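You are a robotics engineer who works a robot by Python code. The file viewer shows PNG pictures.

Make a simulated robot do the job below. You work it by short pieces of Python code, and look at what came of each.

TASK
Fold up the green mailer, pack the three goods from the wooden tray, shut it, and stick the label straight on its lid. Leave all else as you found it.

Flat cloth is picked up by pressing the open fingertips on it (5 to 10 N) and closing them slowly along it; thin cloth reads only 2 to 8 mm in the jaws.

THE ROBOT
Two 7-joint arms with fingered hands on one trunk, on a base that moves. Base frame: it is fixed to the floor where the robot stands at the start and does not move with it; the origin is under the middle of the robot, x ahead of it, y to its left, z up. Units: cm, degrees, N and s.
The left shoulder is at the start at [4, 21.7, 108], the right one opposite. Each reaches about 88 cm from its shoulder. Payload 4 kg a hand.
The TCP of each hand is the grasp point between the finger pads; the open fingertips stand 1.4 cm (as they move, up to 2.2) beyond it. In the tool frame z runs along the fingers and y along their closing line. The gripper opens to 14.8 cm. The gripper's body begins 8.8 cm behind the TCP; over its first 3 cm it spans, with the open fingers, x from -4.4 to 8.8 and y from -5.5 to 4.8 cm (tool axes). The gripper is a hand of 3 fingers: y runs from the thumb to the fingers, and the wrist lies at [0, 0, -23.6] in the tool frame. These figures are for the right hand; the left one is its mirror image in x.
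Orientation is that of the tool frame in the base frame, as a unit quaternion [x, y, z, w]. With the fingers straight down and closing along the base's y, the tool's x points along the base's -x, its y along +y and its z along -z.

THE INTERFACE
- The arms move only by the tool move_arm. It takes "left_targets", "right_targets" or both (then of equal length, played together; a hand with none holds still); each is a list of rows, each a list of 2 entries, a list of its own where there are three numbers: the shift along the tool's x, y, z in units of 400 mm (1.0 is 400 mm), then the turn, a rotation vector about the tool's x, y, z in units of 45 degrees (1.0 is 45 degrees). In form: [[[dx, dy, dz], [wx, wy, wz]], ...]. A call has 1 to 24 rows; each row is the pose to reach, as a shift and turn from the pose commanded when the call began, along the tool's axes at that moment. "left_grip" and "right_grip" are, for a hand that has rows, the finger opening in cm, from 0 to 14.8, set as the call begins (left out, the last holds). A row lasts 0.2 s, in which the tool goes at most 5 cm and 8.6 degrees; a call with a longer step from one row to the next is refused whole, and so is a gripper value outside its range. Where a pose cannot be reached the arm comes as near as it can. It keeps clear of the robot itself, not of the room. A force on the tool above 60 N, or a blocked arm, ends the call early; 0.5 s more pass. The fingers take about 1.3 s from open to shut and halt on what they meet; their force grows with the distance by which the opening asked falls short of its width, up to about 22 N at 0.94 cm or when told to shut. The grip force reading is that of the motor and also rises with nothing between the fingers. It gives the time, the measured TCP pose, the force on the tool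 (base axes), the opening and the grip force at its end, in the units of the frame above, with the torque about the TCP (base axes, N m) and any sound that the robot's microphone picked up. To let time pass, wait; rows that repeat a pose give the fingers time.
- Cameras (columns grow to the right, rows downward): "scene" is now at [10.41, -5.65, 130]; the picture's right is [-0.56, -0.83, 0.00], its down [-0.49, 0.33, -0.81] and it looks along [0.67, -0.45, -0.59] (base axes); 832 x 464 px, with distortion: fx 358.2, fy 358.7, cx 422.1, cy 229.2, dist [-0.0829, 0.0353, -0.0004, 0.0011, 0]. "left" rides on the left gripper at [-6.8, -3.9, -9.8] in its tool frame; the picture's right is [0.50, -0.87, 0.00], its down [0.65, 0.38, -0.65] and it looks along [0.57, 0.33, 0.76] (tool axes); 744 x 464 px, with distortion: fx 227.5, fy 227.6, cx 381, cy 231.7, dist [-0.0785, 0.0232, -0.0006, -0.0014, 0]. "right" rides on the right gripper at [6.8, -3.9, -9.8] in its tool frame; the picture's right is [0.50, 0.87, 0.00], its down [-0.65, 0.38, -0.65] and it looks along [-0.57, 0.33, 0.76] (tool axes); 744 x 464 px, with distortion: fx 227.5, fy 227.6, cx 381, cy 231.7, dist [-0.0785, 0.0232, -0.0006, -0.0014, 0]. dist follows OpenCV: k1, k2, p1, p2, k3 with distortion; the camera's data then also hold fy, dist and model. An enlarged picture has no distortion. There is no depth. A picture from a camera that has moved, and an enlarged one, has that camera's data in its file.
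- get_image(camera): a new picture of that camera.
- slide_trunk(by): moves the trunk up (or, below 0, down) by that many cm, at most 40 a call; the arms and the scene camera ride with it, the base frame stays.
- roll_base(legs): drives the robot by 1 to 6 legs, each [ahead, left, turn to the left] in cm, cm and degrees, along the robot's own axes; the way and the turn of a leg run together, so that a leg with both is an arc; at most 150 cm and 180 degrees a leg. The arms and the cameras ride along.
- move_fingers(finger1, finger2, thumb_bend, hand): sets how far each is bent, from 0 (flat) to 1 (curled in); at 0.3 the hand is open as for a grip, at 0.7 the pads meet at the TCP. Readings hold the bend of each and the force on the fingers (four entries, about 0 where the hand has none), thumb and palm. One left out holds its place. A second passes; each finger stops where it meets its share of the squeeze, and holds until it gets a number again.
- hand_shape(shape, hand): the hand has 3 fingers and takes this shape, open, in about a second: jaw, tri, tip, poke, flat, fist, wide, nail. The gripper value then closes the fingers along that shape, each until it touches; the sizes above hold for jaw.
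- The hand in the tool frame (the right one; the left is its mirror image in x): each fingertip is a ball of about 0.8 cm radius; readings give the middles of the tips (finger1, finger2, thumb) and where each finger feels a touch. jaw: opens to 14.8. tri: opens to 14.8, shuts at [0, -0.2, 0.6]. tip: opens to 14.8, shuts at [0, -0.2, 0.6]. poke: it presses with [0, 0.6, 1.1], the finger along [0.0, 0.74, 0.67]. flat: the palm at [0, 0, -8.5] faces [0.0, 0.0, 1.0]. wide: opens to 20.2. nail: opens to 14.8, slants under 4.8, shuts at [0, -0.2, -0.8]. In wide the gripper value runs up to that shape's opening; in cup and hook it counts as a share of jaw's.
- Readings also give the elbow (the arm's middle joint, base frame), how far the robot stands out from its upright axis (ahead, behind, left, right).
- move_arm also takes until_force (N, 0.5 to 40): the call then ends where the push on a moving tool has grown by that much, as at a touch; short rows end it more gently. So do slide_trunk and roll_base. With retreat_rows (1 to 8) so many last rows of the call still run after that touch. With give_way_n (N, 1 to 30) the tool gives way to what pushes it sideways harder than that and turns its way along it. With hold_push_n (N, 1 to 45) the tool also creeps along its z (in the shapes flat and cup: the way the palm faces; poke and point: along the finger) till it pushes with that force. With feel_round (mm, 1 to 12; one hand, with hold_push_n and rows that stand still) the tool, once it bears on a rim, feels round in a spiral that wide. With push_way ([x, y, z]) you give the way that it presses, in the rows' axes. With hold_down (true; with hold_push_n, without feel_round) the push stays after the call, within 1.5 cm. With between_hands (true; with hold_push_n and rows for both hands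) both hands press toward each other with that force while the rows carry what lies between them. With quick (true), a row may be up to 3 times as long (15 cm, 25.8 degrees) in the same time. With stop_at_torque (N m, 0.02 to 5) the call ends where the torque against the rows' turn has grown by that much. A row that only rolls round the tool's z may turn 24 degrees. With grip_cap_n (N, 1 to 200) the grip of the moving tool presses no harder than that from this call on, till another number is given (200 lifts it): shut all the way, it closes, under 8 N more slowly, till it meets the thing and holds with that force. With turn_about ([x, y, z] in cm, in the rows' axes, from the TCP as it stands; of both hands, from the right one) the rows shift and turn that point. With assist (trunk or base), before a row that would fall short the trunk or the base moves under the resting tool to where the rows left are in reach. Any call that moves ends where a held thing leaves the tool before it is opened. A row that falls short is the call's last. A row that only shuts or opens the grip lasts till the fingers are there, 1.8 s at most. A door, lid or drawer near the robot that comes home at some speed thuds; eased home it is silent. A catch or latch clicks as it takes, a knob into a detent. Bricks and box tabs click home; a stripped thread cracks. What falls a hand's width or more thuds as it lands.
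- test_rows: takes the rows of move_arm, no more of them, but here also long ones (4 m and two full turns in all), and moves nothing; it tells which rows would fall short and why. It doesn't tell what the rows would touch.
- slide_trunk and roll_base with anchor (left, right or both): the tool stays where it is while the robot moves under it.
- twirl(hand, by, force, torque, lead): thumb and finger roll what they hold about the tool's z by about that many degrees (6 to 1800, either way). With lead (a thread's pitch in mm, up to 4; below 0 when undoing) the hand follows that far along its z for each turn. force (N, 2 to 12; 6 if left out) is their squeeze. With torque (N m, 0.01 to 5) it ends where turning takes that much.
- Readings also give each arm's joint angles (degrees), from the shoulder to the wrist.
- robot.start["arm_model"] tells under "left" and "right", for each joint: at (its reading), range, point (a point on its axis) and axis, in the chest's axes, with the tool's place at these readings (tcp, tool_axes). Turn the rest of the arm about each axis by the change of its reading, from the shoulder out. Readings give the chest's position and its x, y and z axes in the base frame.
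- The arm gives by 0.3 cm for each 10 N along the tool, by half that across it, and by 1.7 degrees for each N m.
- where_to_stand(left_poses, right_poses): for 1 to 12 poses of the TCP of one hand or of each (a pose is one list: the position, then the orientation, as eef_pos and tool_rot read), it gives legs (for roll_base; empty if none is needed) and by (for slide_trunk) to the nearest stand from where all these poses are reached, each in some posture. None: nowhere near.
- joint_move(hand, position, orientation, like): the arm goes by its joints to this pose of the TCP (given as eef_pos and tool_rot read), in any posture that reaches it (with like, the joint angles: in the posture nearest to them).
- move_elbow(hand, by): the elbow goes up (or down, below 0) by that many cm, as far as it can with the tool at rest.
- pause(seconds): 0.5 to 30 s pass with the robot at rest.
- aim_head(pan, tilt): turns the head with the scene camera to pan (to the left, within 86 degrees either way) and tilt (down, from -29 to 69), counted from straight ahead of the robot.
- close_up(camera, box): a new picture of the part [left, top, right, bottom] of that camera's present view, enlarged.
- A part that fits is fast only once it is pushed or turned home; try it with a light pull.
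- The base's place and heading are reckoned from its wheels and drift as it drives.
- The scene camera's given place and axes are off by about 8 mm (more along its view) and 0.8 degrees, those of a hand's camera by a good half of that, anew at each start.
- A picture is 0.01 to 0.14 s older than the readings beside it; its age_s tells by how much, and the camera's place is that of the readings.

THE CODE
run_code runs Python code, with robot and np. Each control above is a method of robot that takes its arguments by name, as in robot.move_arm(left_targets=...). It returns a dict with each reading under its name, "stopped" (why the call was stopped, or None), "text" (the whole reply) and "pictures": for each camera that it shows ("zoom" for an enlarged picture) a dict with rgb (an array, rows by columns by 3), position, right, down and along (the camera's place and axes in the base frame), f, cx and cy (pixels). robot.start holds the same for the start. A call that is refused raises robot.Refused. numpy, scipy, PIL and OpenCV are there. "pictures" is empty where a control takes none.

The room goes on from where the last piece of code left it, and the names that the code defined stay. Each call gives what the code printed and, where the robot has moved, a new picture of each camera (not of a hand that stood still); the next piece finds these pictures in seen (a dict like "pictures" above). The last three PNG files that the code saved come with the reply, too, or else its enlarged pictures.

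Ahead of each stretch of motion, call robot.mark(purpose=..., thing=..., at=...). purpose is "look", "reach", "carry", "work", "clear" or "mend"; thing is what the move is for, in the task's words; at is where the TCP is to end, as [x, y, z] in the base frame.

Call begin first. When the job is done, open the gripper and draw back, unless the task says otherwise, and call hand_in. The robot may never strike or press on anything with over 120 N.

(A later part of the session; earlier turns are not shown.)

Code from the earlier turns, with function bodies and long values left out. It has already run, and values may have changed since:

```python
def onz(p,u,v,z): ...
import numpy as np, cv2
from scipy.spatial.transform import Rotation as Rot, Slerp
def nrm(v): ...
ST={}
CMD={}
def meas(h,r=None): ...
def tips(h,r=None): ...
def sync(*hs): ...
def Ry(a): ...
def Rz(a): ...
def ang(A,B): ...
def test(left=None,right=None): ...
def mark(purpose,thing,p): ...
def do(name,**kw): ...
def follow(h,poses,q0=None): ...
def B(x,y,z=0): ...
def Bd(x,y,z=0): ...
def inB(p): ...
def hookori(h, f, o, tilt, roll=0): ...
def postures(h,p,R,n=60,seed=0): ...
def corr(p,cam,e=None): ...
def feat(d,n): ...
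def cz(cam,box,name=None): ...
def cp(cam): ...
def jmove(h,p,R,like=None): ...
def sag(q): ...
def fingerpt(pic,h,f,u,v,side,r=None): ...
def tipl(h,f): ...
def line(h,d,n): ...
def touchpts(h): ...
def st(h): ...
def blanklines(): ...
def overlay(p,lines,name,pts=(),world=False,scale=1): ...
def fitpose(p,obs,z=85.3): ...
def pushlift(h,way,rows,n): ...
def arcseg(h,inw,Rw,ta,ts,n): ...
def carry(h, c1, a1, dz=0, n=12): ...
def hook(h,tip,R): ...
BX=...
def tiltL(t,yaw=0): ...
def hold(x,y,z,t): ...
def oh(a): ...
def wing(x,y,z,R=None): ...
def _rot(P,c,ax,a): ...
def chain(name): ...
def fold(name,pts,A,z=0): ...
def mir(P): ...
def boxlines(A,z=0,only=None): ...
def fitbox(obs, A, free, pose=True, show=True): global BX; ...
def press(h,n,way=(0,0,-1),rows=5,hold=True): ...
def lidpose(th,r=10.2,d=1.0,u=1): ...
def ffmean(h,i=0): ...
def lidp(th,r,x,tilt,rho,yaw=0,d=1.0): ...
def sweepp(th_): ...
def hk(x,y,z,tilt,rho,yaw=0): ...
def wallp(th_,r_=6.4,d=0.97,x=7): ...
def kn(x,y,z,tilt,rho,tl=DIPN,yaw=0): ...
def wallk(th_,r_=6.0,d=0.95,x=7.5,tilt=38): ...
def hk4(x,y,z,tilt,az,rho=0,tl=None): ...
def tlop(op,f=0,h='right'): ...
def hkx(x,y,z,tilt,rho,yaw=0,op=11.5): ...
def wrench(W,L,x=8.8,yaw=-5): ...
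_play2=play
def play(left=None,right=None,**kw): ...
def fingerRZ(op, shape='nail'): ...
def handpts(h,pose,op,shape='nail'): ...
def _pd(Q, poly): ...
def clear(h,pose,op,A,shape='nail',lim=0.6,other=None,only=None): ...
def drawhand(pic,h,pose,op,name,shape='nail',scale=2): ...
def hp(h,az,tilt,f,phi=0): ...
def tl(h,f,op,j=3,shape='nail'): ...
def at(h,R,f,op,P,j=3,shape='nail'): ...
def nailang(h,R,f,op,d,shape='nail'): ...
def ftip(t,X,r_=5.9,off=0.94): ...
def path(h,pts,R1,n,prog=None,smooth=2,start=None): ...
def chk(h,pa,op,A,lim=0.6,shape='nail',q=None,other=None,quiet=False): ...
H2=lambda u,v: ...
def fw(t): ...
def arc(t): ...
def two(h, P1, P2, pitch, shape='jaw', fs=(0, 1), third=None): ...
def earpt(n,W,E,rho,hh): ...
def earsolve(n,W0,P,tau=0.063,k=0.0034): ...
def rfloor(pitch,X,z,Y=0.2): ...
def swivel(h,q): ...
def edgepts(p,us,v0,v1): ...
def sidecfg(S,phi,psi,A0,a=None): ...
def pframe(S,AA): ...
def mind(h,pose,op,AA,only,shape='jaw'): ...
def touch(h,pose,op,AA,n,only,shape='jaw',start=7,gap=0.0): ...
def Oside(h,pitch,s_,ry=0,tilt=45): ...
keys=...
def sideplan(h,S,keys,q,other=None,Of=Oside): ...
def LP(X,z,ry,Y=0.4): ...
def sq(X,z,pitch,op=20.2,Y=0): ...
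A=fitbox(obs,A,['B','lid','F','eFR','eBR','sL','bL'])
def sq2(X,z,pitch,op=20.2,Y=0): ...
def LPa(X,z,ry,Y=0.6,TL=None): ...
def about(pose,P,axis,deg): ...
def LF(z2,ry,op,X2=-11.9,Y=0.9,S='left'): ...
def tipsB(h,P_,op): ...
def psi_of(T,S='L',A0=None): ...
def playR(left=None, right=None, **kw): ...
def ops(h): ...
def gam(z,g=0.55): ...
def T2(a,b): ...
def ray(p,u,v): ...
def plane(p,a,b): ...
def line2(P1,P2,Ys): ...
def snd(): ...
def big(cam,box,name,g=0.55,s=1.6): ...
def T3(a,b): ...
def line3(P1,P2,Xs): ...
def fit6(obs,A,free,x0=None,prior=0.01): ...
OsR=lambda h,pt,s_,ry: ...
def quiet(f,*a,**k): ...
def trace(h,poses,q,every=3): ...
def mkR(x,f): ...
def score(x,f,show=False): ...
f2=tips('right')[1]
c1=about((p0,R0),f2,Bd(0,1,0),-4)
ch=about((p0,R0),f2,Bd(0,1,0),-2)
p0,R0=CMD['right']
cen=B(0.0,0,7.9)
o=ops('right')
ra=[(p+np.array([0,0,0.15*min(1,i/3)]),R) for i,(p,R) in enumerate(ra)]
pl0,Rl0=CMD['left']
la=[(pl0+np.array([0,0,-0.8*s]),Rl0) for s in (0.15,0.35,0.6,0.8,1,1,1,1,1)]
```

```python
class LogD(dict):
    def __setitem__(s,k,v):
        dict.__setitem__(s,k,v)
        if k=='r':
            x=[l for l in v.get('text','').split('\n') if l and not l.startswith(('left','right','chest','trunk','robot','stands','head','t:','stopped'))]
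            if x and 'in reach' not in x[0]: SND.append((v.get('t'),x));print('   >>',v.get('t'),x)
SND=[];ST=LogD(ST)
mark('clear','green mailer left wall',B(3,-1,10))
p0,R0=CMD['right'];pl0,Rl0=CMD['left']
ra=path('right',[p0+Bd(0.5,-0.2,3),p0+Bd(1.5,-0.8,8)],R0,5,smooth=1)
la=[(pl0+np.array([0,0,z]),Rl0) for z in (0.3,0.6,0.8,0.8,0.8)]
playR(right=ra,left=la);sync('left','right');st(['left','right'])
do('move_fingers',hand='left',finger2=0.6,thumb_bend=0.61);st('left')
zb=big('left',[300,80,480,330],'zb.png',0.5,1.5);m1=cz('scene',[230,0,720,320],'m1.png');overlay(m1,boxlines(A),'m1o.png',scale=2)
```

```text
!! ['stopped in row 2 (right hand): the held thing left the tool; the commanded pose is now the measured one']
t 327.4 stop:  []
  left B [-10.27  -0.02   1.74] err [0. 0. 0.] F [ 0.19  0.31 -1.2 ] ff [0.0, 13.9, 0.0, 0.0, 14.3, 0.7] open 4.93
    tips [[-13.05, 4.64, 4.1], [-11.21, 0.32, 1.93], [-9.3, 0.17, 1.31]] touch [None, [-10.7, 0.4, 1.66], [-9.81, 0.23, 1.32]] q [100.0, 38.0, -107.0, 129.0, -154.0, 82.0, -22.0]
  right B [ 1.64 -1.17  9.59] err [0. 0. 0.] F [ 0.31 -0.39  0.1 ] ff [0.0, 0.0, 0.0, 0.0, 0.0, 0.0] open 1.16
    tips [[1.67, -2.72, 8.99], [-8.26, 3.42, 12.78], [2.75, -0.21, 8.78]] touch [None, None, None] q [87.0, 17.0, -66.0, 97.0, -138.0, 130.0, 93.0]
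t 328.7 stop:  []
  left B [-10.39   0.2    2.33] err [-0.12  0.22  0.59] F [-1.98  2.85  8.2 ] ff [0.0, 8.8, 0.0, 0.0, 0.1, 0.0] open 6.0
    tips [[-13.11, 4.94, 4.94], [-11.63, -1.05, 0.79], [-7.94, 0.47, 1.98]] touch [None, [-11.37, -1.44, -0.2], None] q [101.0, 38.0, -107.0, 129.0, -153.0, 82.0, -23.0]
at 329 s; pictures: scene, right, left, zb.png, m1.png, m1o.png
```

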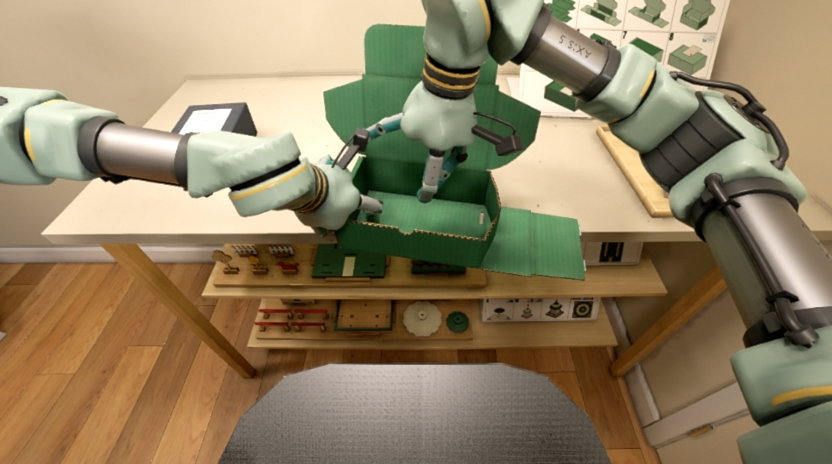

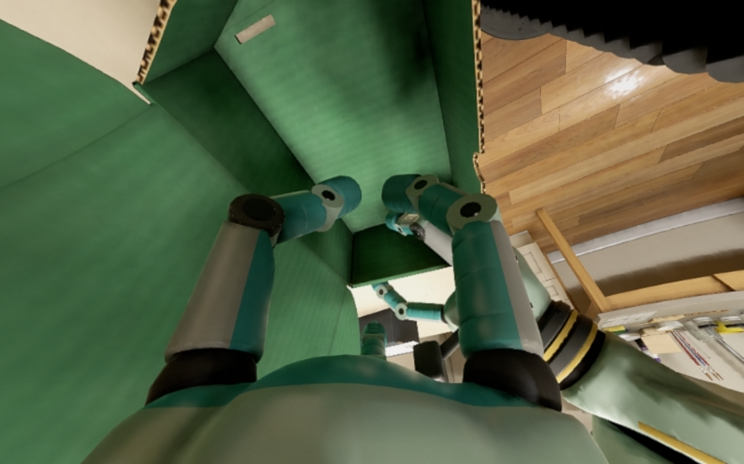

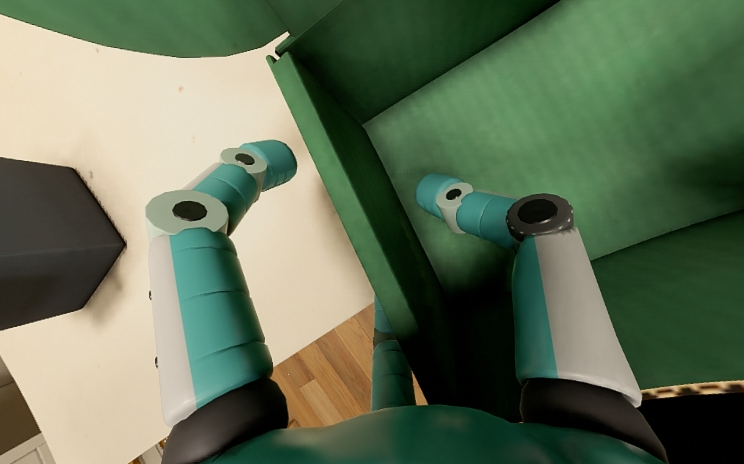

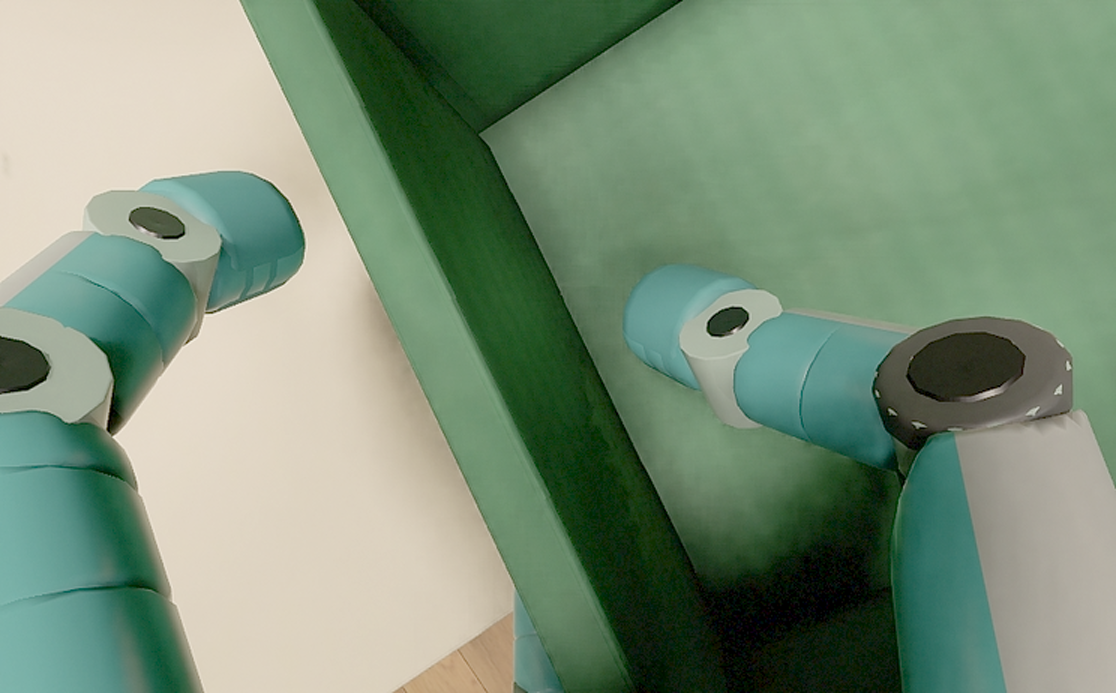

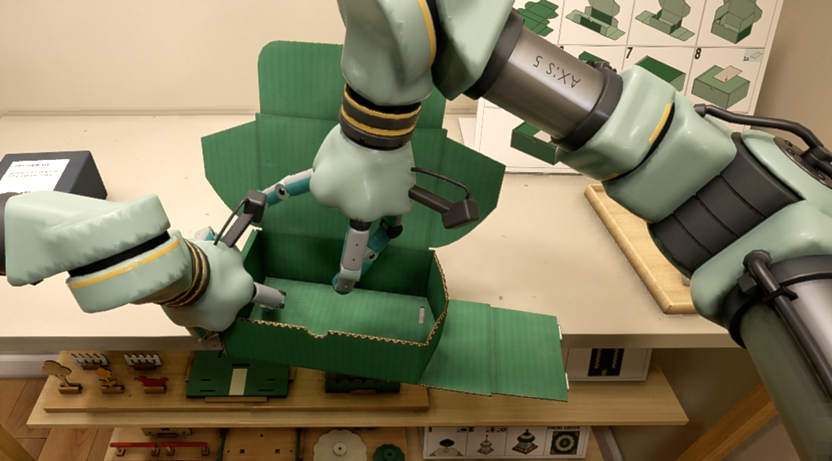

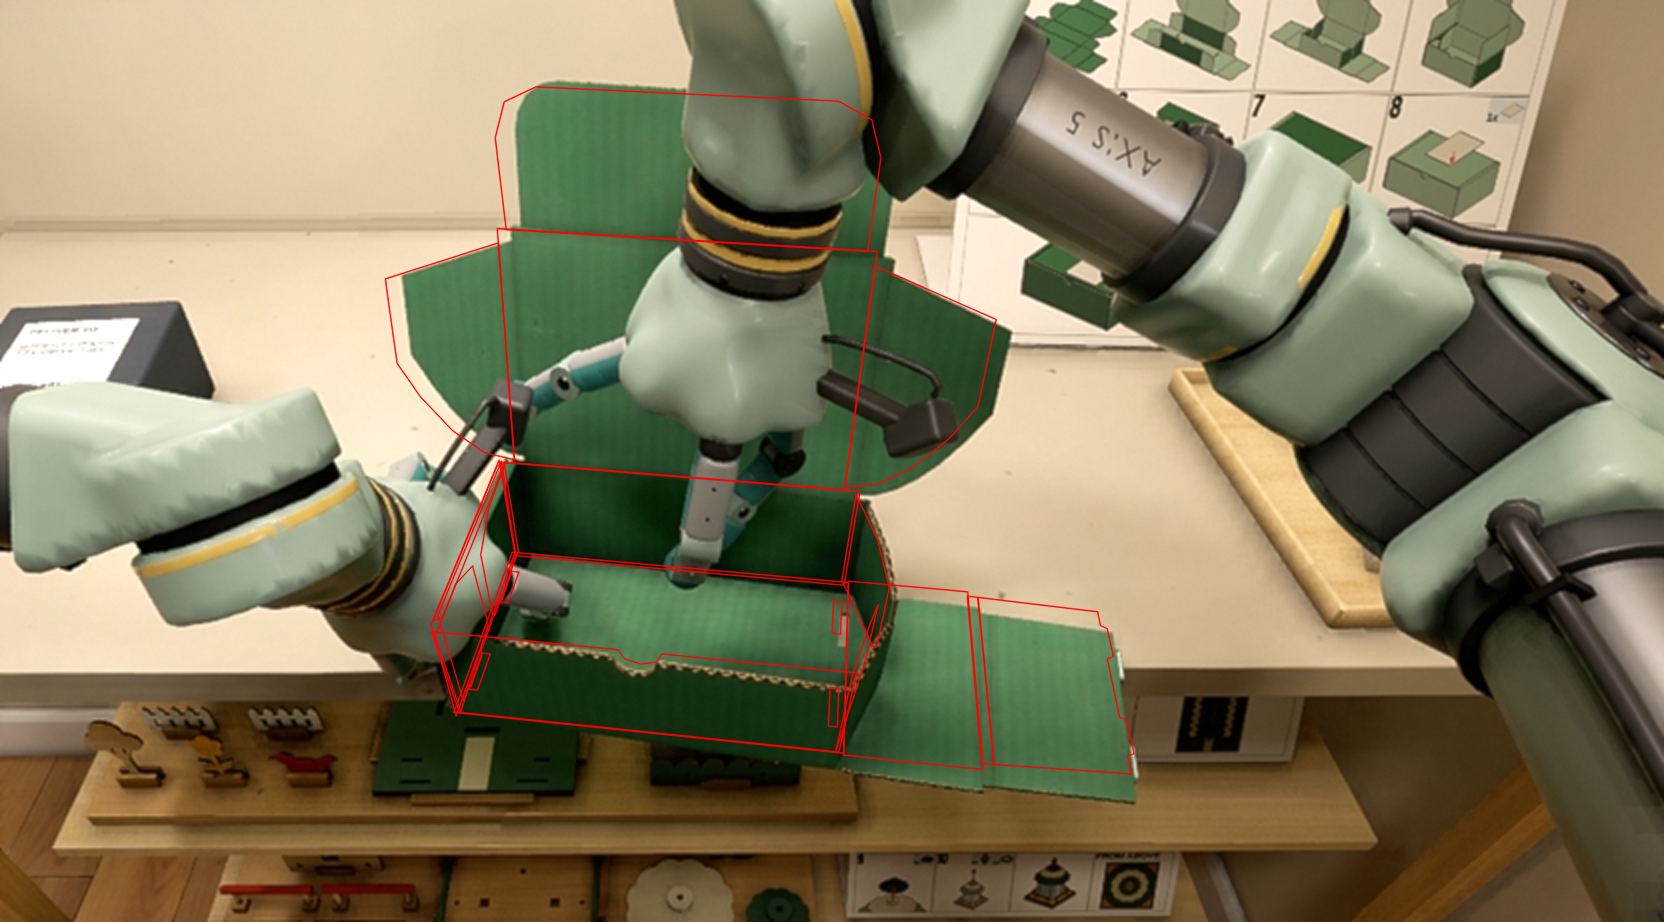

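```python
A.update(aL=88,bL=92,sL=90)
obs=[(m1,'wL',(-16.15,24.2),H2(403,277)),(m1,'wR',(16.15,24.2),H2(1011,331)),(m1,'F',(10.6,-14.02,-0.14),H2(851,688)),(m1,'F',(0,-13,-0.14),H2(639,672)),(m1,'bR',(26.03,-6.08),H2(1134,802)),(m1,'bR',(26.03,6.08),H2(1110,632)),(m1,'base',(10.22,3.54),H2(843,631)),(m1,'B',(10.6,14.1),H2(868,502)),(m1,'sR',(18.25,-6.82),H2(982,793)),(m1,'lid',(-10.2,27.1),H2(511,228))]
fitbox(obs,A,['F','B','lid']);st('left')
def RL_(tx,az=25,ty=0): return Rot.from_rotvec(Bd(0,1,0)*np.radians(-tx)).as_matrix()@Rot.from_rotvec(Bd(1,0,0)*np.radians(ty)).as_matrix()@hp('left',az,0,1)
for tx,X in ((8,-2),(12,-2),(8,-3),(4,-3)):
    R_=RL_(tx);P_=(B(X,1.0,0.85)-R_[:,2]*0.6,R_);print(tx,X,(Rz(-BX['a'])@R_[:,2]).round(2),clear('left',P_,0.3,A,'jaw',2.5))
Ph=(B(-2.5,0.8,0.85)-RL_(8)[:,2]*0.6,RL_(8))
for q_ in [x[1] for x in postures('left',*Ph,n=30)][:8]: print(q_.round())
print(ang(Ph[1],CMD['left'][1]))
RP=sideplan('right','R',keys[:21],np.array([30,52,-18,94,-86,97,-157.]),('left',Ph,0.3,'jaw'),OsR)
```

```text
pose [ -0.24  29.42 -10.35] {'F': 86.6, 'B': 90.1, 'lid': -18.1} res [0.15 0.09 0.13 0.11 0.08 0.12 0.05 0.19 0.09 0.25]
t 328.7 stop:  []
  left B [-10.66   0.27   2.33] err [-0.13  0.21  0.59] F [-2.11  2.75  8.2 ] ff [0.0, 8.8, 0.0, 0.0, 0.1, 0.0] open 6.0
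    tips [[-13.61, 4.88, 4.94], [-11.85, -1.03, 0.79], [-8.23, 0.66, 1.98]] touch [None, [-11.57, -1.41, -0.2], None] q [101.0, 38.0, -107.0, 129.0, -153.0, 82.0, -23.0]
8 -2 [ 0.14  0.   -0.99] {'f1>base': (0.04, 'tip', 'in'), 'f2>base': (0.17, 'tip', 'in'), 'f3>base': (-0.06, 'tip', 'in'), 'f3>B': (1.99, 'prox', 'in'), 'f3>lid': (2.01, 'prox', 'in'), 'cam>sL': (2.19, '', 'out'), 'f3>aL': (2.47, 'prox', 'out'), 'cam>aL': (2.24, '', 'out'), 'f3>bL': (2.47, 'prox', 'out'), 'cam>bL': (2.39, '', 'in'), 'f1>table': (0.39, 'tip'), 'f2>table': (0.52, 'tip'), 'f3>table': (0.29, 'tip')}
12 -2 [ 0.21 -0.   -0.98] {'f1>base': (0.03, 'tip', 'in'), 'f2>base': (0.23, 'tip', 'in'), 'f3>base': (-0.11, 'tip', 'in'), 'f3>B': (1.97, 'prox', 'in'), 'f3>lid': (1.97, 'prox', 'in'), 'cam>eFL': (2.2, '', 'out'), 'f3>eBL': (2.38, 'prox', 'in'), 'cam>sL': (1.74, '', 'out'), 'f3>aL': (1.95, 'prox', 'out'), 'cam>aL': (1.79, '', 'out'), 'f3>bL': (1.95, 'prox', 'out'), 'cam>bL': (2.07, '', 'in'), 'f1>table': (0.38, 'tip'), 'f2>table': (0.58, 'tip'), 'f3>table': (0.24, 'tip')}
8 -3 [ 0.14  0.   -0.99] {'f1>base': (0.04, 'tip', 'in'), 'f2>base': (0.17, 'tip', 'in'), 'f3>base': (-0.06, 'tip', 'in'), 'f3>B': (1.99, 'prox', 'in'), 'f3>lid': (2.01, 'prox', 'in'), 'f3>eBL': (1.95, 'prox', 'in'), 'f3>sL': (2.12, 'prox', 'in'), 'cam>sL': (2.5, '', 'out'), 'f3>aL': (1.49, 'prox', 'out'), 'f3>bL': (1.49, 'prox', 'out'), 'f1>table': (0.39, 'tip'), 'f2>table': (0.52, 'tip'), 'f3>table': (0.29, 'tip')}
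4 -3 [ 0.07 -0.   -1.  ] {'f1>base': (0.04, 'tip', 'in'), 'f2>base': (0.11, 'tip', 'in'), 'f3>base': (-0.0, 'tip', 'in'), 'f3>B': (1.99, 'prox', 'in'), 'f3>lid': (1.99, 'prox', 'in'), 'f3>eBL': (2.39, 'prox', 'in'), 'f3>aL': (2.02, 'prox', 'in'), 'f3>bL': (2.02, 'prox', 'out'), 'f1>table': (0.39, 'tip'), 'f2>table': (0.46, 'tip'), 'f3>table': (0.35, 'tip')}
[  95.   19.  -93.   90. -112.   98.   85.]
[  78.   17.  -68.   90.  128. -127.  -19.]
[  77.   16.  -66.   90.  128. -130.  -18.]
[  81.   18.  -72.   90. -137.  122.   74.]
[ 116.   11. -128.   90.  -72.   64.   86.]
[  68.   10.  -50.   90.  139. -159.    1.]
150.43076119225725
0 0 0.0 ('f2>bR', (-0.0, 'tip', 'out')) [[22.5, -1.3, 4.6], [24.6, -4.8, -1.1], [22.5, -8.3, 4.6]] [11, 54, -2, 112, -87, 85, -142] 0.0 {}
7 8 0.0 ('f2>bR', (-0.0, 'tip', 'out')) [[22.5, -1.3, 7.1], [24.5, -4.8, 1.4], [22.5, -8.3, 7.1]] [13, 55, -1, 114, -86, 85, -138] 0.0 {}
19 10 0.0 ('f2>bR', (0.0, 'tip', 'out')) [[21.9, -1.1, 10.1], [23.7, -4.6, 4.4], [21.9, -8.1, 10.1]] [17, 54, -1, 115, -85, 85, -135] 0.0 {}
33 11 0.0 ('f2>bR', (-0.0, 'tip', 'out')) [[20.6, -0.5, 13.2], [22.1, -4.0, 7.3], [20.6, -7.5, 13.2]] [21, 52, -1, 115, -84, 84, -131] 0.0 {}
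47 11 0.0 ('f2>bR', (-0.0, 'tip', 'out')) [[18.7, 0.5, 15.5], [19.8, -3.0, 9.6], [18.7, -6.5, 15.5]] [25, 48, -2, 114, -84, 83, -128] 0.0 {}
61 11 0.0 ('f2>bR', (-0.0, 'tip', 'out')) [[16.5, 1.7, 17.0], [17.0, -1.8, 11.1], [16.5, -5.3, 17.0]] [28, 44, -4, 113, -84, 80, -126] 0.0 {}
74 11 0.0 ('f2>bR', (-0.0, 'tip', 'out')) [[14.3, 2.7, 17.7], [14.3, -0.8, 11.7], [14.3, -4.3, 17.7]] [29, 38, -5, 112, -84, 77, -126] 0.0 {}
85 10 0.0 ('f2>bR', (0.0, 'tip', 'out')) [[12.5, 3.5, 17.1], [12.1, -0.0, 11.1], [12.5, -3.5, 17.1]] [29, 35, -7, 110, -84, 75, -128] 0.0 {}
90 6 0.0 ('f2>bR', (0.0, 'tip', 'out')) [[12.0, 3.7, 15.2], [11.6, 0.3, 9.2], [11.8, -3.2, 15.1]] [27, 34, -7, 109, -86, 74, -130] 0.0 {'f2>aR': (0.58, 'tip', 'out')}
90 6 0.1 ('f3>bR', (-0.0, 'tip', 'out')) [[11.9, 3.8, 13.4], [11.9, 0.5, 7.4], [11.2, -3.1, 13.3]] [26, 36, -9, 114, -93, 71, -123] 0.0 {'f2>sR': (0.11, 'tip', 'out'), 'f2>aR': (0.11, 'tip', 'out'), 'f1>bR': (0.67, 'tip', 'out'), 'f2>bR': (0.24, 'tip', 'out')}
90 10 0.0 ('f3>bR', (0.0, 'tip', 'out')) [[12.3, 4.4, 13.4], [12.9, 1.1, 7.3], [10.9, -2.4, 12.9]] [28, 40, -11, 121, -106, 71, -110] 0.0 {}
91 11 0.0 ('f3>bR', (-0.0, 'tip', 'out')) [[12.6, 4.5, 13.8], [13.8, 1.3, 7.8], [10.5, -2.0, 12.9]] [34, 43, -14, 128, -121, 76, -96] 0.0 {}
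92 12 0.0 ('f3>bR', (0.0, 'tip', 'out')) [[12.9, 4.6, 14.3], [14.6, 1.4, 8.5], [10.2, -1.6, 12.9]] [42, 45, -21, 133, -136, 86, -86] 0.0 {}
93 13 0.0 ('f3>bR', (0.0, 'tip', 'out')) [[13.0, 4.8, 14.9], [15.2, 1.4, 9.3], [9.9, -1.1, 12.9]] [53, 45, -31, 137, -149, 99, -80] 0.0 {}
94 15 0.0 ('f3>bR', (-0.0, 'dist', 'out')) [[12.9, 4.8, 15.4], [15.6, 1.3, 10.1], [9.5, -0.6, 12.8]] [66, 43, -45, 139, -161, 115, -77] 0.0 {}
96 19 0.2 ('f3>bR', (-0.0, 'dist', 'out')) [[12.5, 4.8, 15.8], [15.5, 1.0, 10.8], [8.9, -0.2, 12.6]] [86, 42, -68, 139, -163, 117, -62] 0.0 {}
98 28 0.2 ('f3>bR', (-0.0, 'dist', 'out')) [[11.6, 4.7, 15.8], [14.6, 0.7, 11.0], [7.8, 0.2, 12.2]] [100, 35, -84, 137, -163, 120, -52] 0.0 {}
98 42 0.0 ('f3>bR', (-0.0, 'dist', 'out')) [[10.7, 4.6, 15.1], [13.5, 0.4, 10.3], [6.6, 0.4, 11.4]] [104, 31, -91, 135, -163, 121, -45] 0.0 {}
97 58 0.0 ('f3>bR', (0.0, 'tip', 'out')) [[10.1, 4.6, 13.9], [12.6, 0.4, 9.0], [5.8, 0.4, 10.5]] [104, 31, -94, 136, -163, 116, -38] 0.0 {}
96 74 0.0 ('f3>bR', (0.0, 'tip', 'out')) [[9.5, 4.6, 12.8], [12.0, 0.4, 7.9], [5.3, 0.4, 9.4]] [105, 29, -98, 135, -163, 113, -34] 0.0 {}
94 90 0.0 ('f3>bR', (0.0, 'tip', 'out')) [[9.3, 4.6, 11.8], [12.0, 0.4, 7.0], [5.2, 0.4, 8.2]] [106, 28, -101, 135, -163, 112, -33] 0.0 {}
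at 329 s; pictures: none, as the robot has not moved
```

```python
_sidecfg=sidecfg
def sidecfg(S,phi,psi,A0,a=None):
    if a is None: a=min(psi/4,12) if psi<147 else psi-135
    return _sidecfg(S,phi,psi,A0,a)
def OsJ(h,pt,s_,ry,lean=38):
    a_=hp(h,0,90-pt,1);z=Bd(0,np.sin(np.radians(lean)),-np.cos(np.radians(lean)));y=Bd(1,0,0);b_=np.stack([np.cross(y,z),y,z],1)
    return Rot.from_rotvec(Bd(0,1)*np.radians(ry)).as_matrix()@Slerp([0,1],Rot.from_matrix([a_,b_]))(s_).as_matrix()
keysR=keys[:10]+[(90,10,-4,0.22,0,2,5.0,-2.4),(91,11,-4,0.35,0,2,5.0,-2.0),(92,12,-4,0.48,0,2,5.0,-1.6),(93,14,-4,0.61,0,2,5.0,-1.1),(94,17,-4,0.74,0,2,4.9,-0.6),(95,22,-4,0.87,0,2,4.8,-0.2),
(96,32,-4,0.97,0,2,4.7,0.2),(96,46,-4,1,0,2,4.6,0.4),(95,60,-4,1,0,2,4.6,0.5),(94,75,-4,1,2,2,4.6,0.6),(92,90,-4,1,4,2,4.6,0.6),(91,105,-4,1,5,2,4.7,0.6),(91,120,-4,1,6,2,5.0,0.6),(90,132,-4,1,7,2,5.4,0.6),(90,141,-4,1,7,2,5.7,0.6)]
RP=sideplan('right','R',keysR,np.array([30,52,-18,94,-86,97,-157.]),('left',Ph,0.3,'jaw'),OsJ)
print([round(ang(a[1],b[1]),1) for a,b in zip(RP[:-1],RP[1:])])
```

```text
0 0 0.0 ('f2>bR', (-0.0, 'tip', 'out')) [[22.5, -1.3, 4.6], [24.6, -4.8, -1.1], [22.5, -8.3, 4.6]] [11, 54, -2, 112, -87, 85, -142] 0.0 {}
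7 8 0.0 ('f2>bR', (-0.0, 'tip', 'out')) [[22.5, -1.3, 7.1], [24.5, -4.8, 1.4], [22.5, -8.3, 7.1]] [13, 55, -1, 114, -86, 85, -138] 0.0 {}
19 10 0.0 ('f2>bR', (0.0, 'tip', 'out')) [[21.9, -1.1, 10.1], [23.8, -4.6, 4.4], [21.9, -8.1, 10.1]] [17, 54, -1, 115, -85, 85, -135] 0.0 {}
33 11 0.0 ('f2>bR', (-0.0, 'tip', 'out')) [[20.6, -0.5, 13.1], [22.1, -4.0, 7.3], [20.6, -7.5, 13.1]] [21, 52, -1, 115, -83, 84, -131] 0.0 {}
47 11 0.0 ('f2>bR', (-0.0, 'tip', 'out')) [[18.7, 0.5, 15.5], [19.8, -3.0, 9.6], [18.7, -6.5, 15.5]] [25, 48, -2, 114, -84, 83, -128] 0.0 {}
61 11 0.0 ('f2>bR', (-0.0, 'tip', 'out')) [[16.5, 1.7, 17.0], [17.0, -1.8, 11.1], [16.5, -5.3, 17.0]] [28, 44, -4, 113, -84, 80, -126] 0.0 {}
74 11 0.0 ('f2>bR', (-0.0, 'tip', 'out')) [[14.3, 2.7, 17.7], [14.3, -0.8, 11.7], [14.3, -4.3, 17.7]] [29, 38, -5, 112, -84, 77, -126] 0.0 {}
85 10 0.0 ('f2>bR', (0.0, 'tip', 'out')) [[12.5, 3.5, 17.1], [12.2, 0.0, 11.1], [12.5, -3.5, 17.1]] [29, 35, -6, 110, -84, 75, -128] 0.0 {}
90 6 0.0 ('f2>bR', (-0.0, 'tip', 'out')) [[12.0, 3.8, 15.1], [11.6, 0.3, 9.2], [11.8, -3.1, 15.2]] [27, 34, -7, 110, -86, 74, -129] 0.0 {'f2>aR': (0.58, 'tip', 'out')}
90 6 0.0 ('f3>bR', (-0.0, 'tip', 'out')) [[12.0, 4.1, 13.3], [11.8, 0.5, 7.4], [11.2, -2.7, 13.5]] [25, 36, -8, 114, -93, 70, -120] 0.0 {'f2>sR': (0.05, 'tip', 'out'), 'f2>aR': (0.04, 'tip', 'out'), 'f2>bR': (0.18, 'tip', 'out')}
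90 10 0.0 ('f3>bR', (0.0, 'tip', 'out')) [[12.7, 4.3, 12.6], [12.8, 0.4, 6.9], [10.9, -2.4, 12.9]] [25, 39, -8, 123, -108, 69, -102] 0.0 {}
91 11 0.0 ('f3>bR', (-0.0, 'tip', 'out')) [[13.4, 4.3, 12.7], [13.7, 0.2, 7.1], [10.6, -2.0, 12.9]] [29, 41, -11, 131, -127, 76, -84] 0.0 {}
92 12 0.0 ('f3>bR', (0.0, 'tip', 'out')) [[14.1, 4.2, 12.9], [14.4, -0.3, 7.6], [10.2, -1.6, 12.9]] [38, 42, -18, 138, -144, 90, -70] 0.0 {}
93 14 0.0 ('f3>bR', (-0.0, 'tip', 'out')) [[14.5, 4.0, 13.2], [14.9, -0.7, 8.2], [9.8, -1.1, 12.9]] [51, 42, -30, 142, -158, 107, -61] 0.0 {}
94 17 0.0 ('f3>bR', (0.0, 'dist', 'out')) [[14.7, 3.8, 13.6], [15.0, -1.2, 8.8], [9.4, -0.6, 12.8]] [73, 44, -55, 142, -163, 116, -46] 0.0 {}
95 22 0.2 ('f3>bR', (-0.0, 'dist', 'out')) [[14.7, 3.4, 14.1], [14.9, -1.9, 9.5], [9.0, -0.2, 12.6]] [91, 38, -73, 139, -163, 126, -37] 0.0 {}
96 32 0.2 ('f3>bR', (-0.0, 'dist', 'out')) [[13.9, 3.1, 14.2], [13.9, -2.3, 9.8], [7.9, 0.2, 12.2]] [98, 31, -81, 133, -163, 134, -34] 0.0 {}
96 46 0.0 ('f3>bR', (-0.0, 'tip', 'out')) [[12.8, 3.1, 13.5], [12.8, -2.3, 9.2], [6.8, 0.4, 11.4]] [100, 27, -84, 131, -163, 135, -32] 0.0 {}
95 60 0.0 ('f3>bR', (-0.0, 'tip', 'out')) [[12.2, 3.2, 12.7], [12.2, -2.2, 8.5], [6.2, 0.5, 10.6]] [100, 26, -86, 130, -163, 134, -30] 0.0 {}
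94 75 -0.0 ('f3>bR', (-0.0, 'tip', 'out')) [[11.9, 3.3, 11.5], [11.7, -2.1, 7.3], [5.8, 0.6, 9.6]] [98, 27, -87, 131, -163, 130, -26] 0.0 {'f2>sR': (0.47, 'tip', 'out'), 'f2>aR': (0.47, 'tip', 'out')}
92 90 0.0 ('f3>bR', (-0.0, 'tip', 'out')) [[11.9, 3.3, 10.3], [11.6, -2.1, 6.1], [5.8, 0.6, 8.6]] [97, 28, -88, 132, -163, 127, -23] 0.0 {'f2>eFR': (0.56, 'tip', 'out'), 'f2>sR': (0.07, 'tip', 'out'), 'f2>aR': (0.6, 'dist', 'out')}
91 105 0.0 ('f3>bR', (0.0, 'tip', 'out')) [[12.0, 3.3, 9.1], [11.6, -2.1, 4.8], [5.8, 0.6, 7.5]] [97, 28, -91, 133, -163, 123, -19] 0.0 {'f2>eFR': (0.3, 'tip', 'out'), 'f2>sR': (-0.11, 'tip', 'out')}
91 120 0.0 ('f3>bR', (0.0, 'tip', 'out')) [[12.0, 3.3, 7.6], [11.5, -2.1, 3.3], [5.8, 0.6, 6.1]] [97, 29, -94, 133, -163, 119, -14] 0.0 {'f2>eFR': (0.26, 'tip', 'out'), 'f1>sR': (0.37, 'tip', 'out'), 'f2>sR': (-0.18, 'tip', 'out'), 'f1>aR': (0.38, 'tip', 'out'), 'f1>bR': (0.51, 'tip', 'in')}
90 132 0.0 ('f3>bR', (-0.0, 'tip', 'out')) [[12.3, 3.3, 6.3], [11.8, -2.1, 2.1], [6.1, 0.6, 4.9]] [97, 30, -97, 134, -163, 115, -10] 0.0 {'f2>eFR': (0.28, 'tip', 'out'), 'f1>sR': (0.5, 'tip', 'out'), 'f2>sR': (-0.02, 'tip', 'out')}
90 141 0.0 ('f3>bR', (-0.0, 'tip', 'out')) [[12.6, 3.3, 5.4], [12.1, -2.1, 1.2], [6.4, 0.6, 4.0]] [98, 30, -100, 134, -163, 112, -8] 0.0 {'f2>eFR': (0.6, 'tip', 'out'), 'f2>sR': (0.3, 'tip', 'out')}
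[np.float64(0.0), np.float64(2.0), np.float64(4.0), np.float64(4.0), np.float64(5.0), np.float64(5.0), np.float64(3.0), np.float64(1.4), np.float64(7.6), np.float64(11.4), np.float64(12.3), np.float64(12.3), np.float64(12.3), np.float64(12.3), np.float64(12.3), np.float64(9.5), np.float64(2.8), np.float64(0.0), np.float64(2.0), np.float64(2.0), np.float64(1.0), np.float64(1.0), np.float64(1.0), np.float64(0.0)]
at 329 s; pictures: none, as the robot has not moved
```

```python
def rotpath(R0,axis_w,deg,roll,s,sr=None):
    return Rot.from_rotvec(np.asarray(axis_w)*np.radians(deg)*s).as_matrix()@R0@Rz(roll*(s if sr is None else sr))
def swing(R0,R1,turns=0):
    a,b=R0[:,2],R1[:,2];ax=np.cross(a,b);d=np.degrees(np.arctan2(np.linalg.norm(ax),a@b));ax=nrm(ax) if d>1e-6 else np.array([0,0,1.])
    M=(Rot.from_rotvec(ax*np.radians(d)).as_matrix()@R0).T@R1;return ax,d,np.degrees(np.arctan2(M[1,0],M[0,0]))+360*turns
def path2(h,pts,R1,n,turns=0,sw=(0,1),rl=(0,1),smooth=2,start=None):
    P=path(h,pts,R1,n,smooth=smooth,start=start);R0=(start or CMD[h])[1];ax,d,r=swing(R0,R1,turns)
    w=np.ones(n);w[0]=0.55;w[-1]=0.45;u=np.cumsum(w)/w.sum();c=lambda ab:np.clip((u-ab[0])/(ab[1]-ab[0]),0,1)
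    return [(P[i][0],rotpath(R0,ax,d,r,c(sw)[i],c(rl)[i])) for i in range(n)]
Ppre=(RP[0][0]+Bd(3.2,-0.5,-0.7),RP[0][1])
print(swing(CMD['right'][1],Ppre[1]),swing(CMD['left'][1],Ph[1]))
for tn in (0,1,-1):
    r=swing(CMD['right'][1],Ppre[1],tn)[2]
    if abs(r)<330:
        ra=path2('right',[B(8,-3,13),B(20,-5,14),B(29,-6,11),B(29,-5.6,5),Ppre[0]],Ppre[1],34,turns=tn,sw=(0.12,0.8),rl=(0.03,0.88),smooth=4)
        print(tn,r);q=chk('right',ra,6.4,A,1.5,'jaw')
        if q[6]<-100: raK=ra
pl0=CMD['left'][0]
la1=path('left',[pl0+Bd(-0.1,0,3),pl0+Bd(-0.1,-0.3,8.3)],CMD['left'][1],4,smooth=1)
la2=path2('left',[B(-7,-2,12),B(-3.5,-0.5,10.5),Ph[0]+[0,0,6]],Ph[1],19,start=la1[-1],sw=(0.15,1))
la3=path('left',[Ph[0]+[0,0,0.5]],Ph[1],4,start=la2[-1])
q=chk('left',la1,[10.3,3,3.6],A,0.3,'jaw');q=chk('left',la2+la3,0.3,A,1.5,'jaw',q=q,other=('right',raK[4:27],6.4,'jaw'))
print(max(ang(a[1],b[1]) for a,b in zip(raK[:-1],raK[1:])),max(ang(a[1],b[1]) for a,b in zip(la2[:-1],la2[1:])))
```

```text
(array([0.17, 0.98, 0.02]), np.float64(60.50867355855069), np.float64(159.50986736452347)) (array([-0.98,  0.11, -0.14]), np.float64(37.75962181868374), np.float64(-148.70764307402328))
0 159.50986736452347
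  r 24 [28.2 -5.9 10.7] 0.21 {}
  r 25 [28.7 -5.9  9.9] 0.96 {}
  r 26 [28.9 -5.8  8.9] 1.69 {}
  r 27 [29.  -5.8  7.8] 2.56 {}
  r 28 [28.9 -5.7  6.6] 3.45 {}
  r 29 [28.7 -5.6  5.5] 3.64 {}
  r 30 [28.3 -5.5  4.5] 3.2 {}
  r 31 [27.9 -5.4  3.6] 2.84 {'f2>bR': (1.48, 'tip', 'out')}
  r 32 [27.4 -5.4  2.8] 2.55 {'f2>bR': (1.23, 'tip', 'out')}
  r 33 [26.9 -5.3  2.2] 2.3 {'f2>bR': (1.27, 'tip', 'out')}
right end q [  19.   21.   32.  105. -154.  163.  171.] worst 3.64 elbow [36. -3. 77.]
-1 -200.49013263547653
  r 31 [27.9 -5.4  3.6] 0.0 {'f2>bR': (1.48, 'tip', 'out')}
  r 32 [27.4 -5.4  2.8] 0.0 {'f2>bR': (1.23, 'tip', 'out')}
  r 33 [26.9 -5.3  2.2] 0.0 {'f2>bR': (1.27, 'tip', 'out')}
right end q [  14.   74.  -23.  110.  -57.   65. -158.] worst 0.0 elbow [ 56. -11.  98.]
  l 0 [-10.6   0.    3.6] 0.0 {'f2>eFL': (0.19, 'tip', 'out'), 'f2>sL': (-0.11, 'tip', 'out')}
  l 1 [-10.6  -0.    6. ] 0.0 {'f2>eFL': (0.23, 'tip', 'out'), 'f2>sL': (-0.07, 'tip', 'out')}
  l 2 [-10.6  -0.1   8.4] 0.0 {'f2>sL': (-0.06, 'tip', 'out'), 'f2>aL': (0.1, 'tip', 'in')}
left end q [ 110.   38. -102.  128. -140.   84.  -29.] worst 0.0 elbow [-42.  13. 117.]
  l 0 [-10.3  -0.4  10.2] 0.0 {'f2>sL': (1.03, 'tip', 'in'), 'f2>aL': (1.06, 'tip', 'out'), 'f2>bL': (1.09, 'tip', 'in')}
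  l 1 [-9.8 -0.6 10.5] 0.0 {'f2>sL': (1.36, 'dist', 'in'), 'f2>aL': (1.28, 'tip', 'out'), 'f2>bL': (1.28, 'tip', 'out')}
  l 22 [-2.6  0.8  1.9] 0.0 {'f1>base': (0.54, 'tip', 'in'), 'f2>base': (0.67, 'tip', 'in'), 'f3>base': (0.44, 'tip', 'in'), 'f1>table': (0.89, 'tip'), 'f2>table': (1.02, 'tip'), 'f3>table': (0.79, 'tip')}
left end q [  85.   18.  -78.   90. -129.  115.   78.] worst 0.0 elbow [-31.  19. 106.]
7.638694436152811 8.62166971814782
at 329 s; pictures: none, as the robot has not moved
```

```python
ps=cp('scene');print([onz(ps,*u,0).round() for u in ((622,352),(640,400),(660,445))])
raK=path2('right',[B(8,-3,13),B(20,-5,14),B(30,-6,11),B(30,-5.6,4),Ppre[0]+Bd(0.5,0,-0.3)],Ppre[1],32,turns=-1,sw=(0.12,0.8),rl=(0.03,0.92),smooth=3)
print(max(ang(a[1],b[1]) for a,b in zip(raK[:-1],raK[1:])))
la1=path('left',[pl0+Bd(-0.5,0,1.5),pl0+Bd(-0.5,-0.3,8.5)],CMD['left'][1],4,smooth=1)
la2=path2('left',[B(-7,-2,12),B(-3.5,-0.5,10.5),Ph[0]+[0,0,6]],Ph[1],20,start=la1[-1],sw=(0.15,1))
mark('reach','green mailer right side flap',raK[-1][0])
playR(left=la1,right=raK[:4],rg=6.4);st(['left','right'])
print(test(left=la2,right=raK[4:24]))
```

```text
[array([76., 42.,  0.]), array([76., 25.,  0.]), array([77., 11.,  0.])]
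7.812441479399186
t 330.2 stop:  []
  left B [-11.05  -0.23  10.19] err [-0.01  0.01 -0.05] F [-0.41  0.17  0.3 ] ff [0.0, 0.0, 0.0, 0.1, 0.0, 0.0] open 6.01
    tips [[-14.0, 4.4, 12.76], [-12.37, -1.6, 8.24], [-8.62, 0.16, 9.84]] touch [None, None, None] q [110.0, 40.0, -101.0, 129.0, -139.0, 84.0, -30.0]
  right B [ 5.17 -1.77 11.42] err [-0.11  0.2  -0.17] F [ 0.89  0.17 -0.4 ] ff [0.1, 0.0, 0.0, 0.2, 0.0, 0.0] open 6.37
    tips [[6.82, -5.33, 10.45], [1.07, -1.55, 11.53], [7.14, 1.65, 10.53]] touch [None, None, None] q [90.0, 23.0, -67.0, 103.0, -132.0, 129.0, 77.0]
every row is in reach
left fingertips at the last pose, as now bent (base frame): [[46.9, -52.7, 92.1], [53.7, -56.1, 92.5], [54.3, -51.8, 91.9]]
right fingertips at the last pose, as now bent (base frame): [[48.0, -85.1, 94.6], [41.6, -85.8, 92.0], [42.6, -83.1, 98.4]]
at 330 s; pictures: scene, right, left
```

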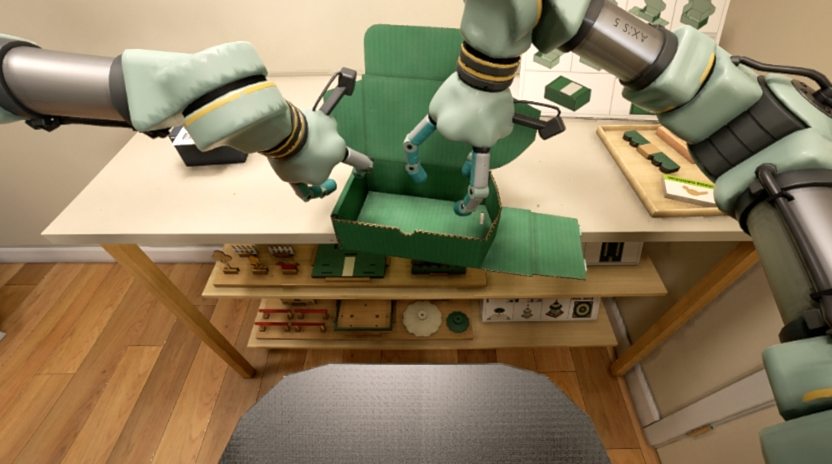

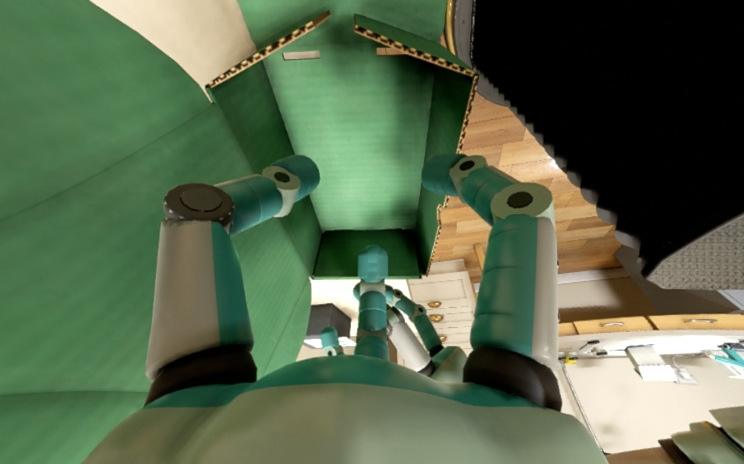

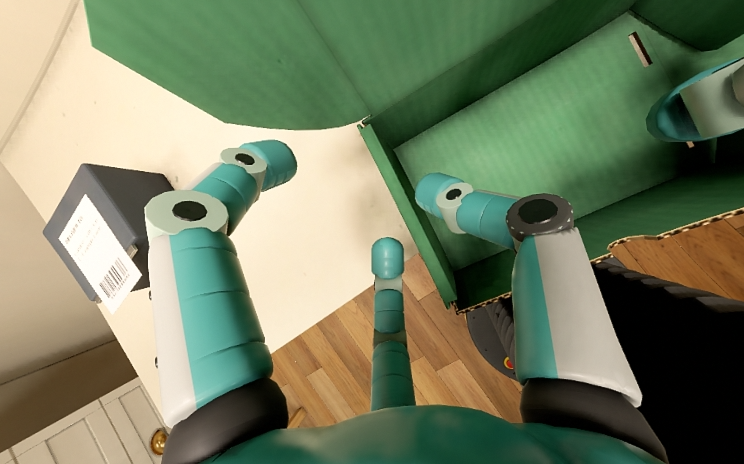

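```python
playR(left=la2,right=raK[4:24],lg=0.3);st(['left','right'])
m1=cz('scene',[230,0,720,320],'m1.png');overlay(m1,boxlines(A),'m1o.png',scale=2)
```

```text
t 335.6 stop:  []
  left B [-2.58  0.69  7.56] err [ 0.   -0.11  0.12] F [0.3  0.02 0.7 ] ff [0.1, 0.0, 0.0, 0.0, 0.0, 0.1] open 0.0
    tips [[-2.42, -0.05, 6.97], [-1.94, 0.88, 7.0], [-2.94, 1.01, 6.98]] touch [None, None, None] q [92.0, 19.0, -77.0, 90.0, -125.0, 119.0, 76.0]
  right B [29.71 -5.73 10.  ] err [ 0.08  0.17 -0.03] F [ 0.46  0.54 -0.5 ] ff [0.0, 0.1, 0.1, 0.1, 0.0, 0.0] open 6.37
    tips [[29.34, -1.76, 9.27], [30.46, -8.19, 6.8], [27.71, -7.36, 13.12]] touch [None, None, None] q [21.0, 85.0, -23.0, 113.0, -51.0, 69.0, -117.0]
at 336 s; pictures: scene, right, left, m1.png, m1o.png
```

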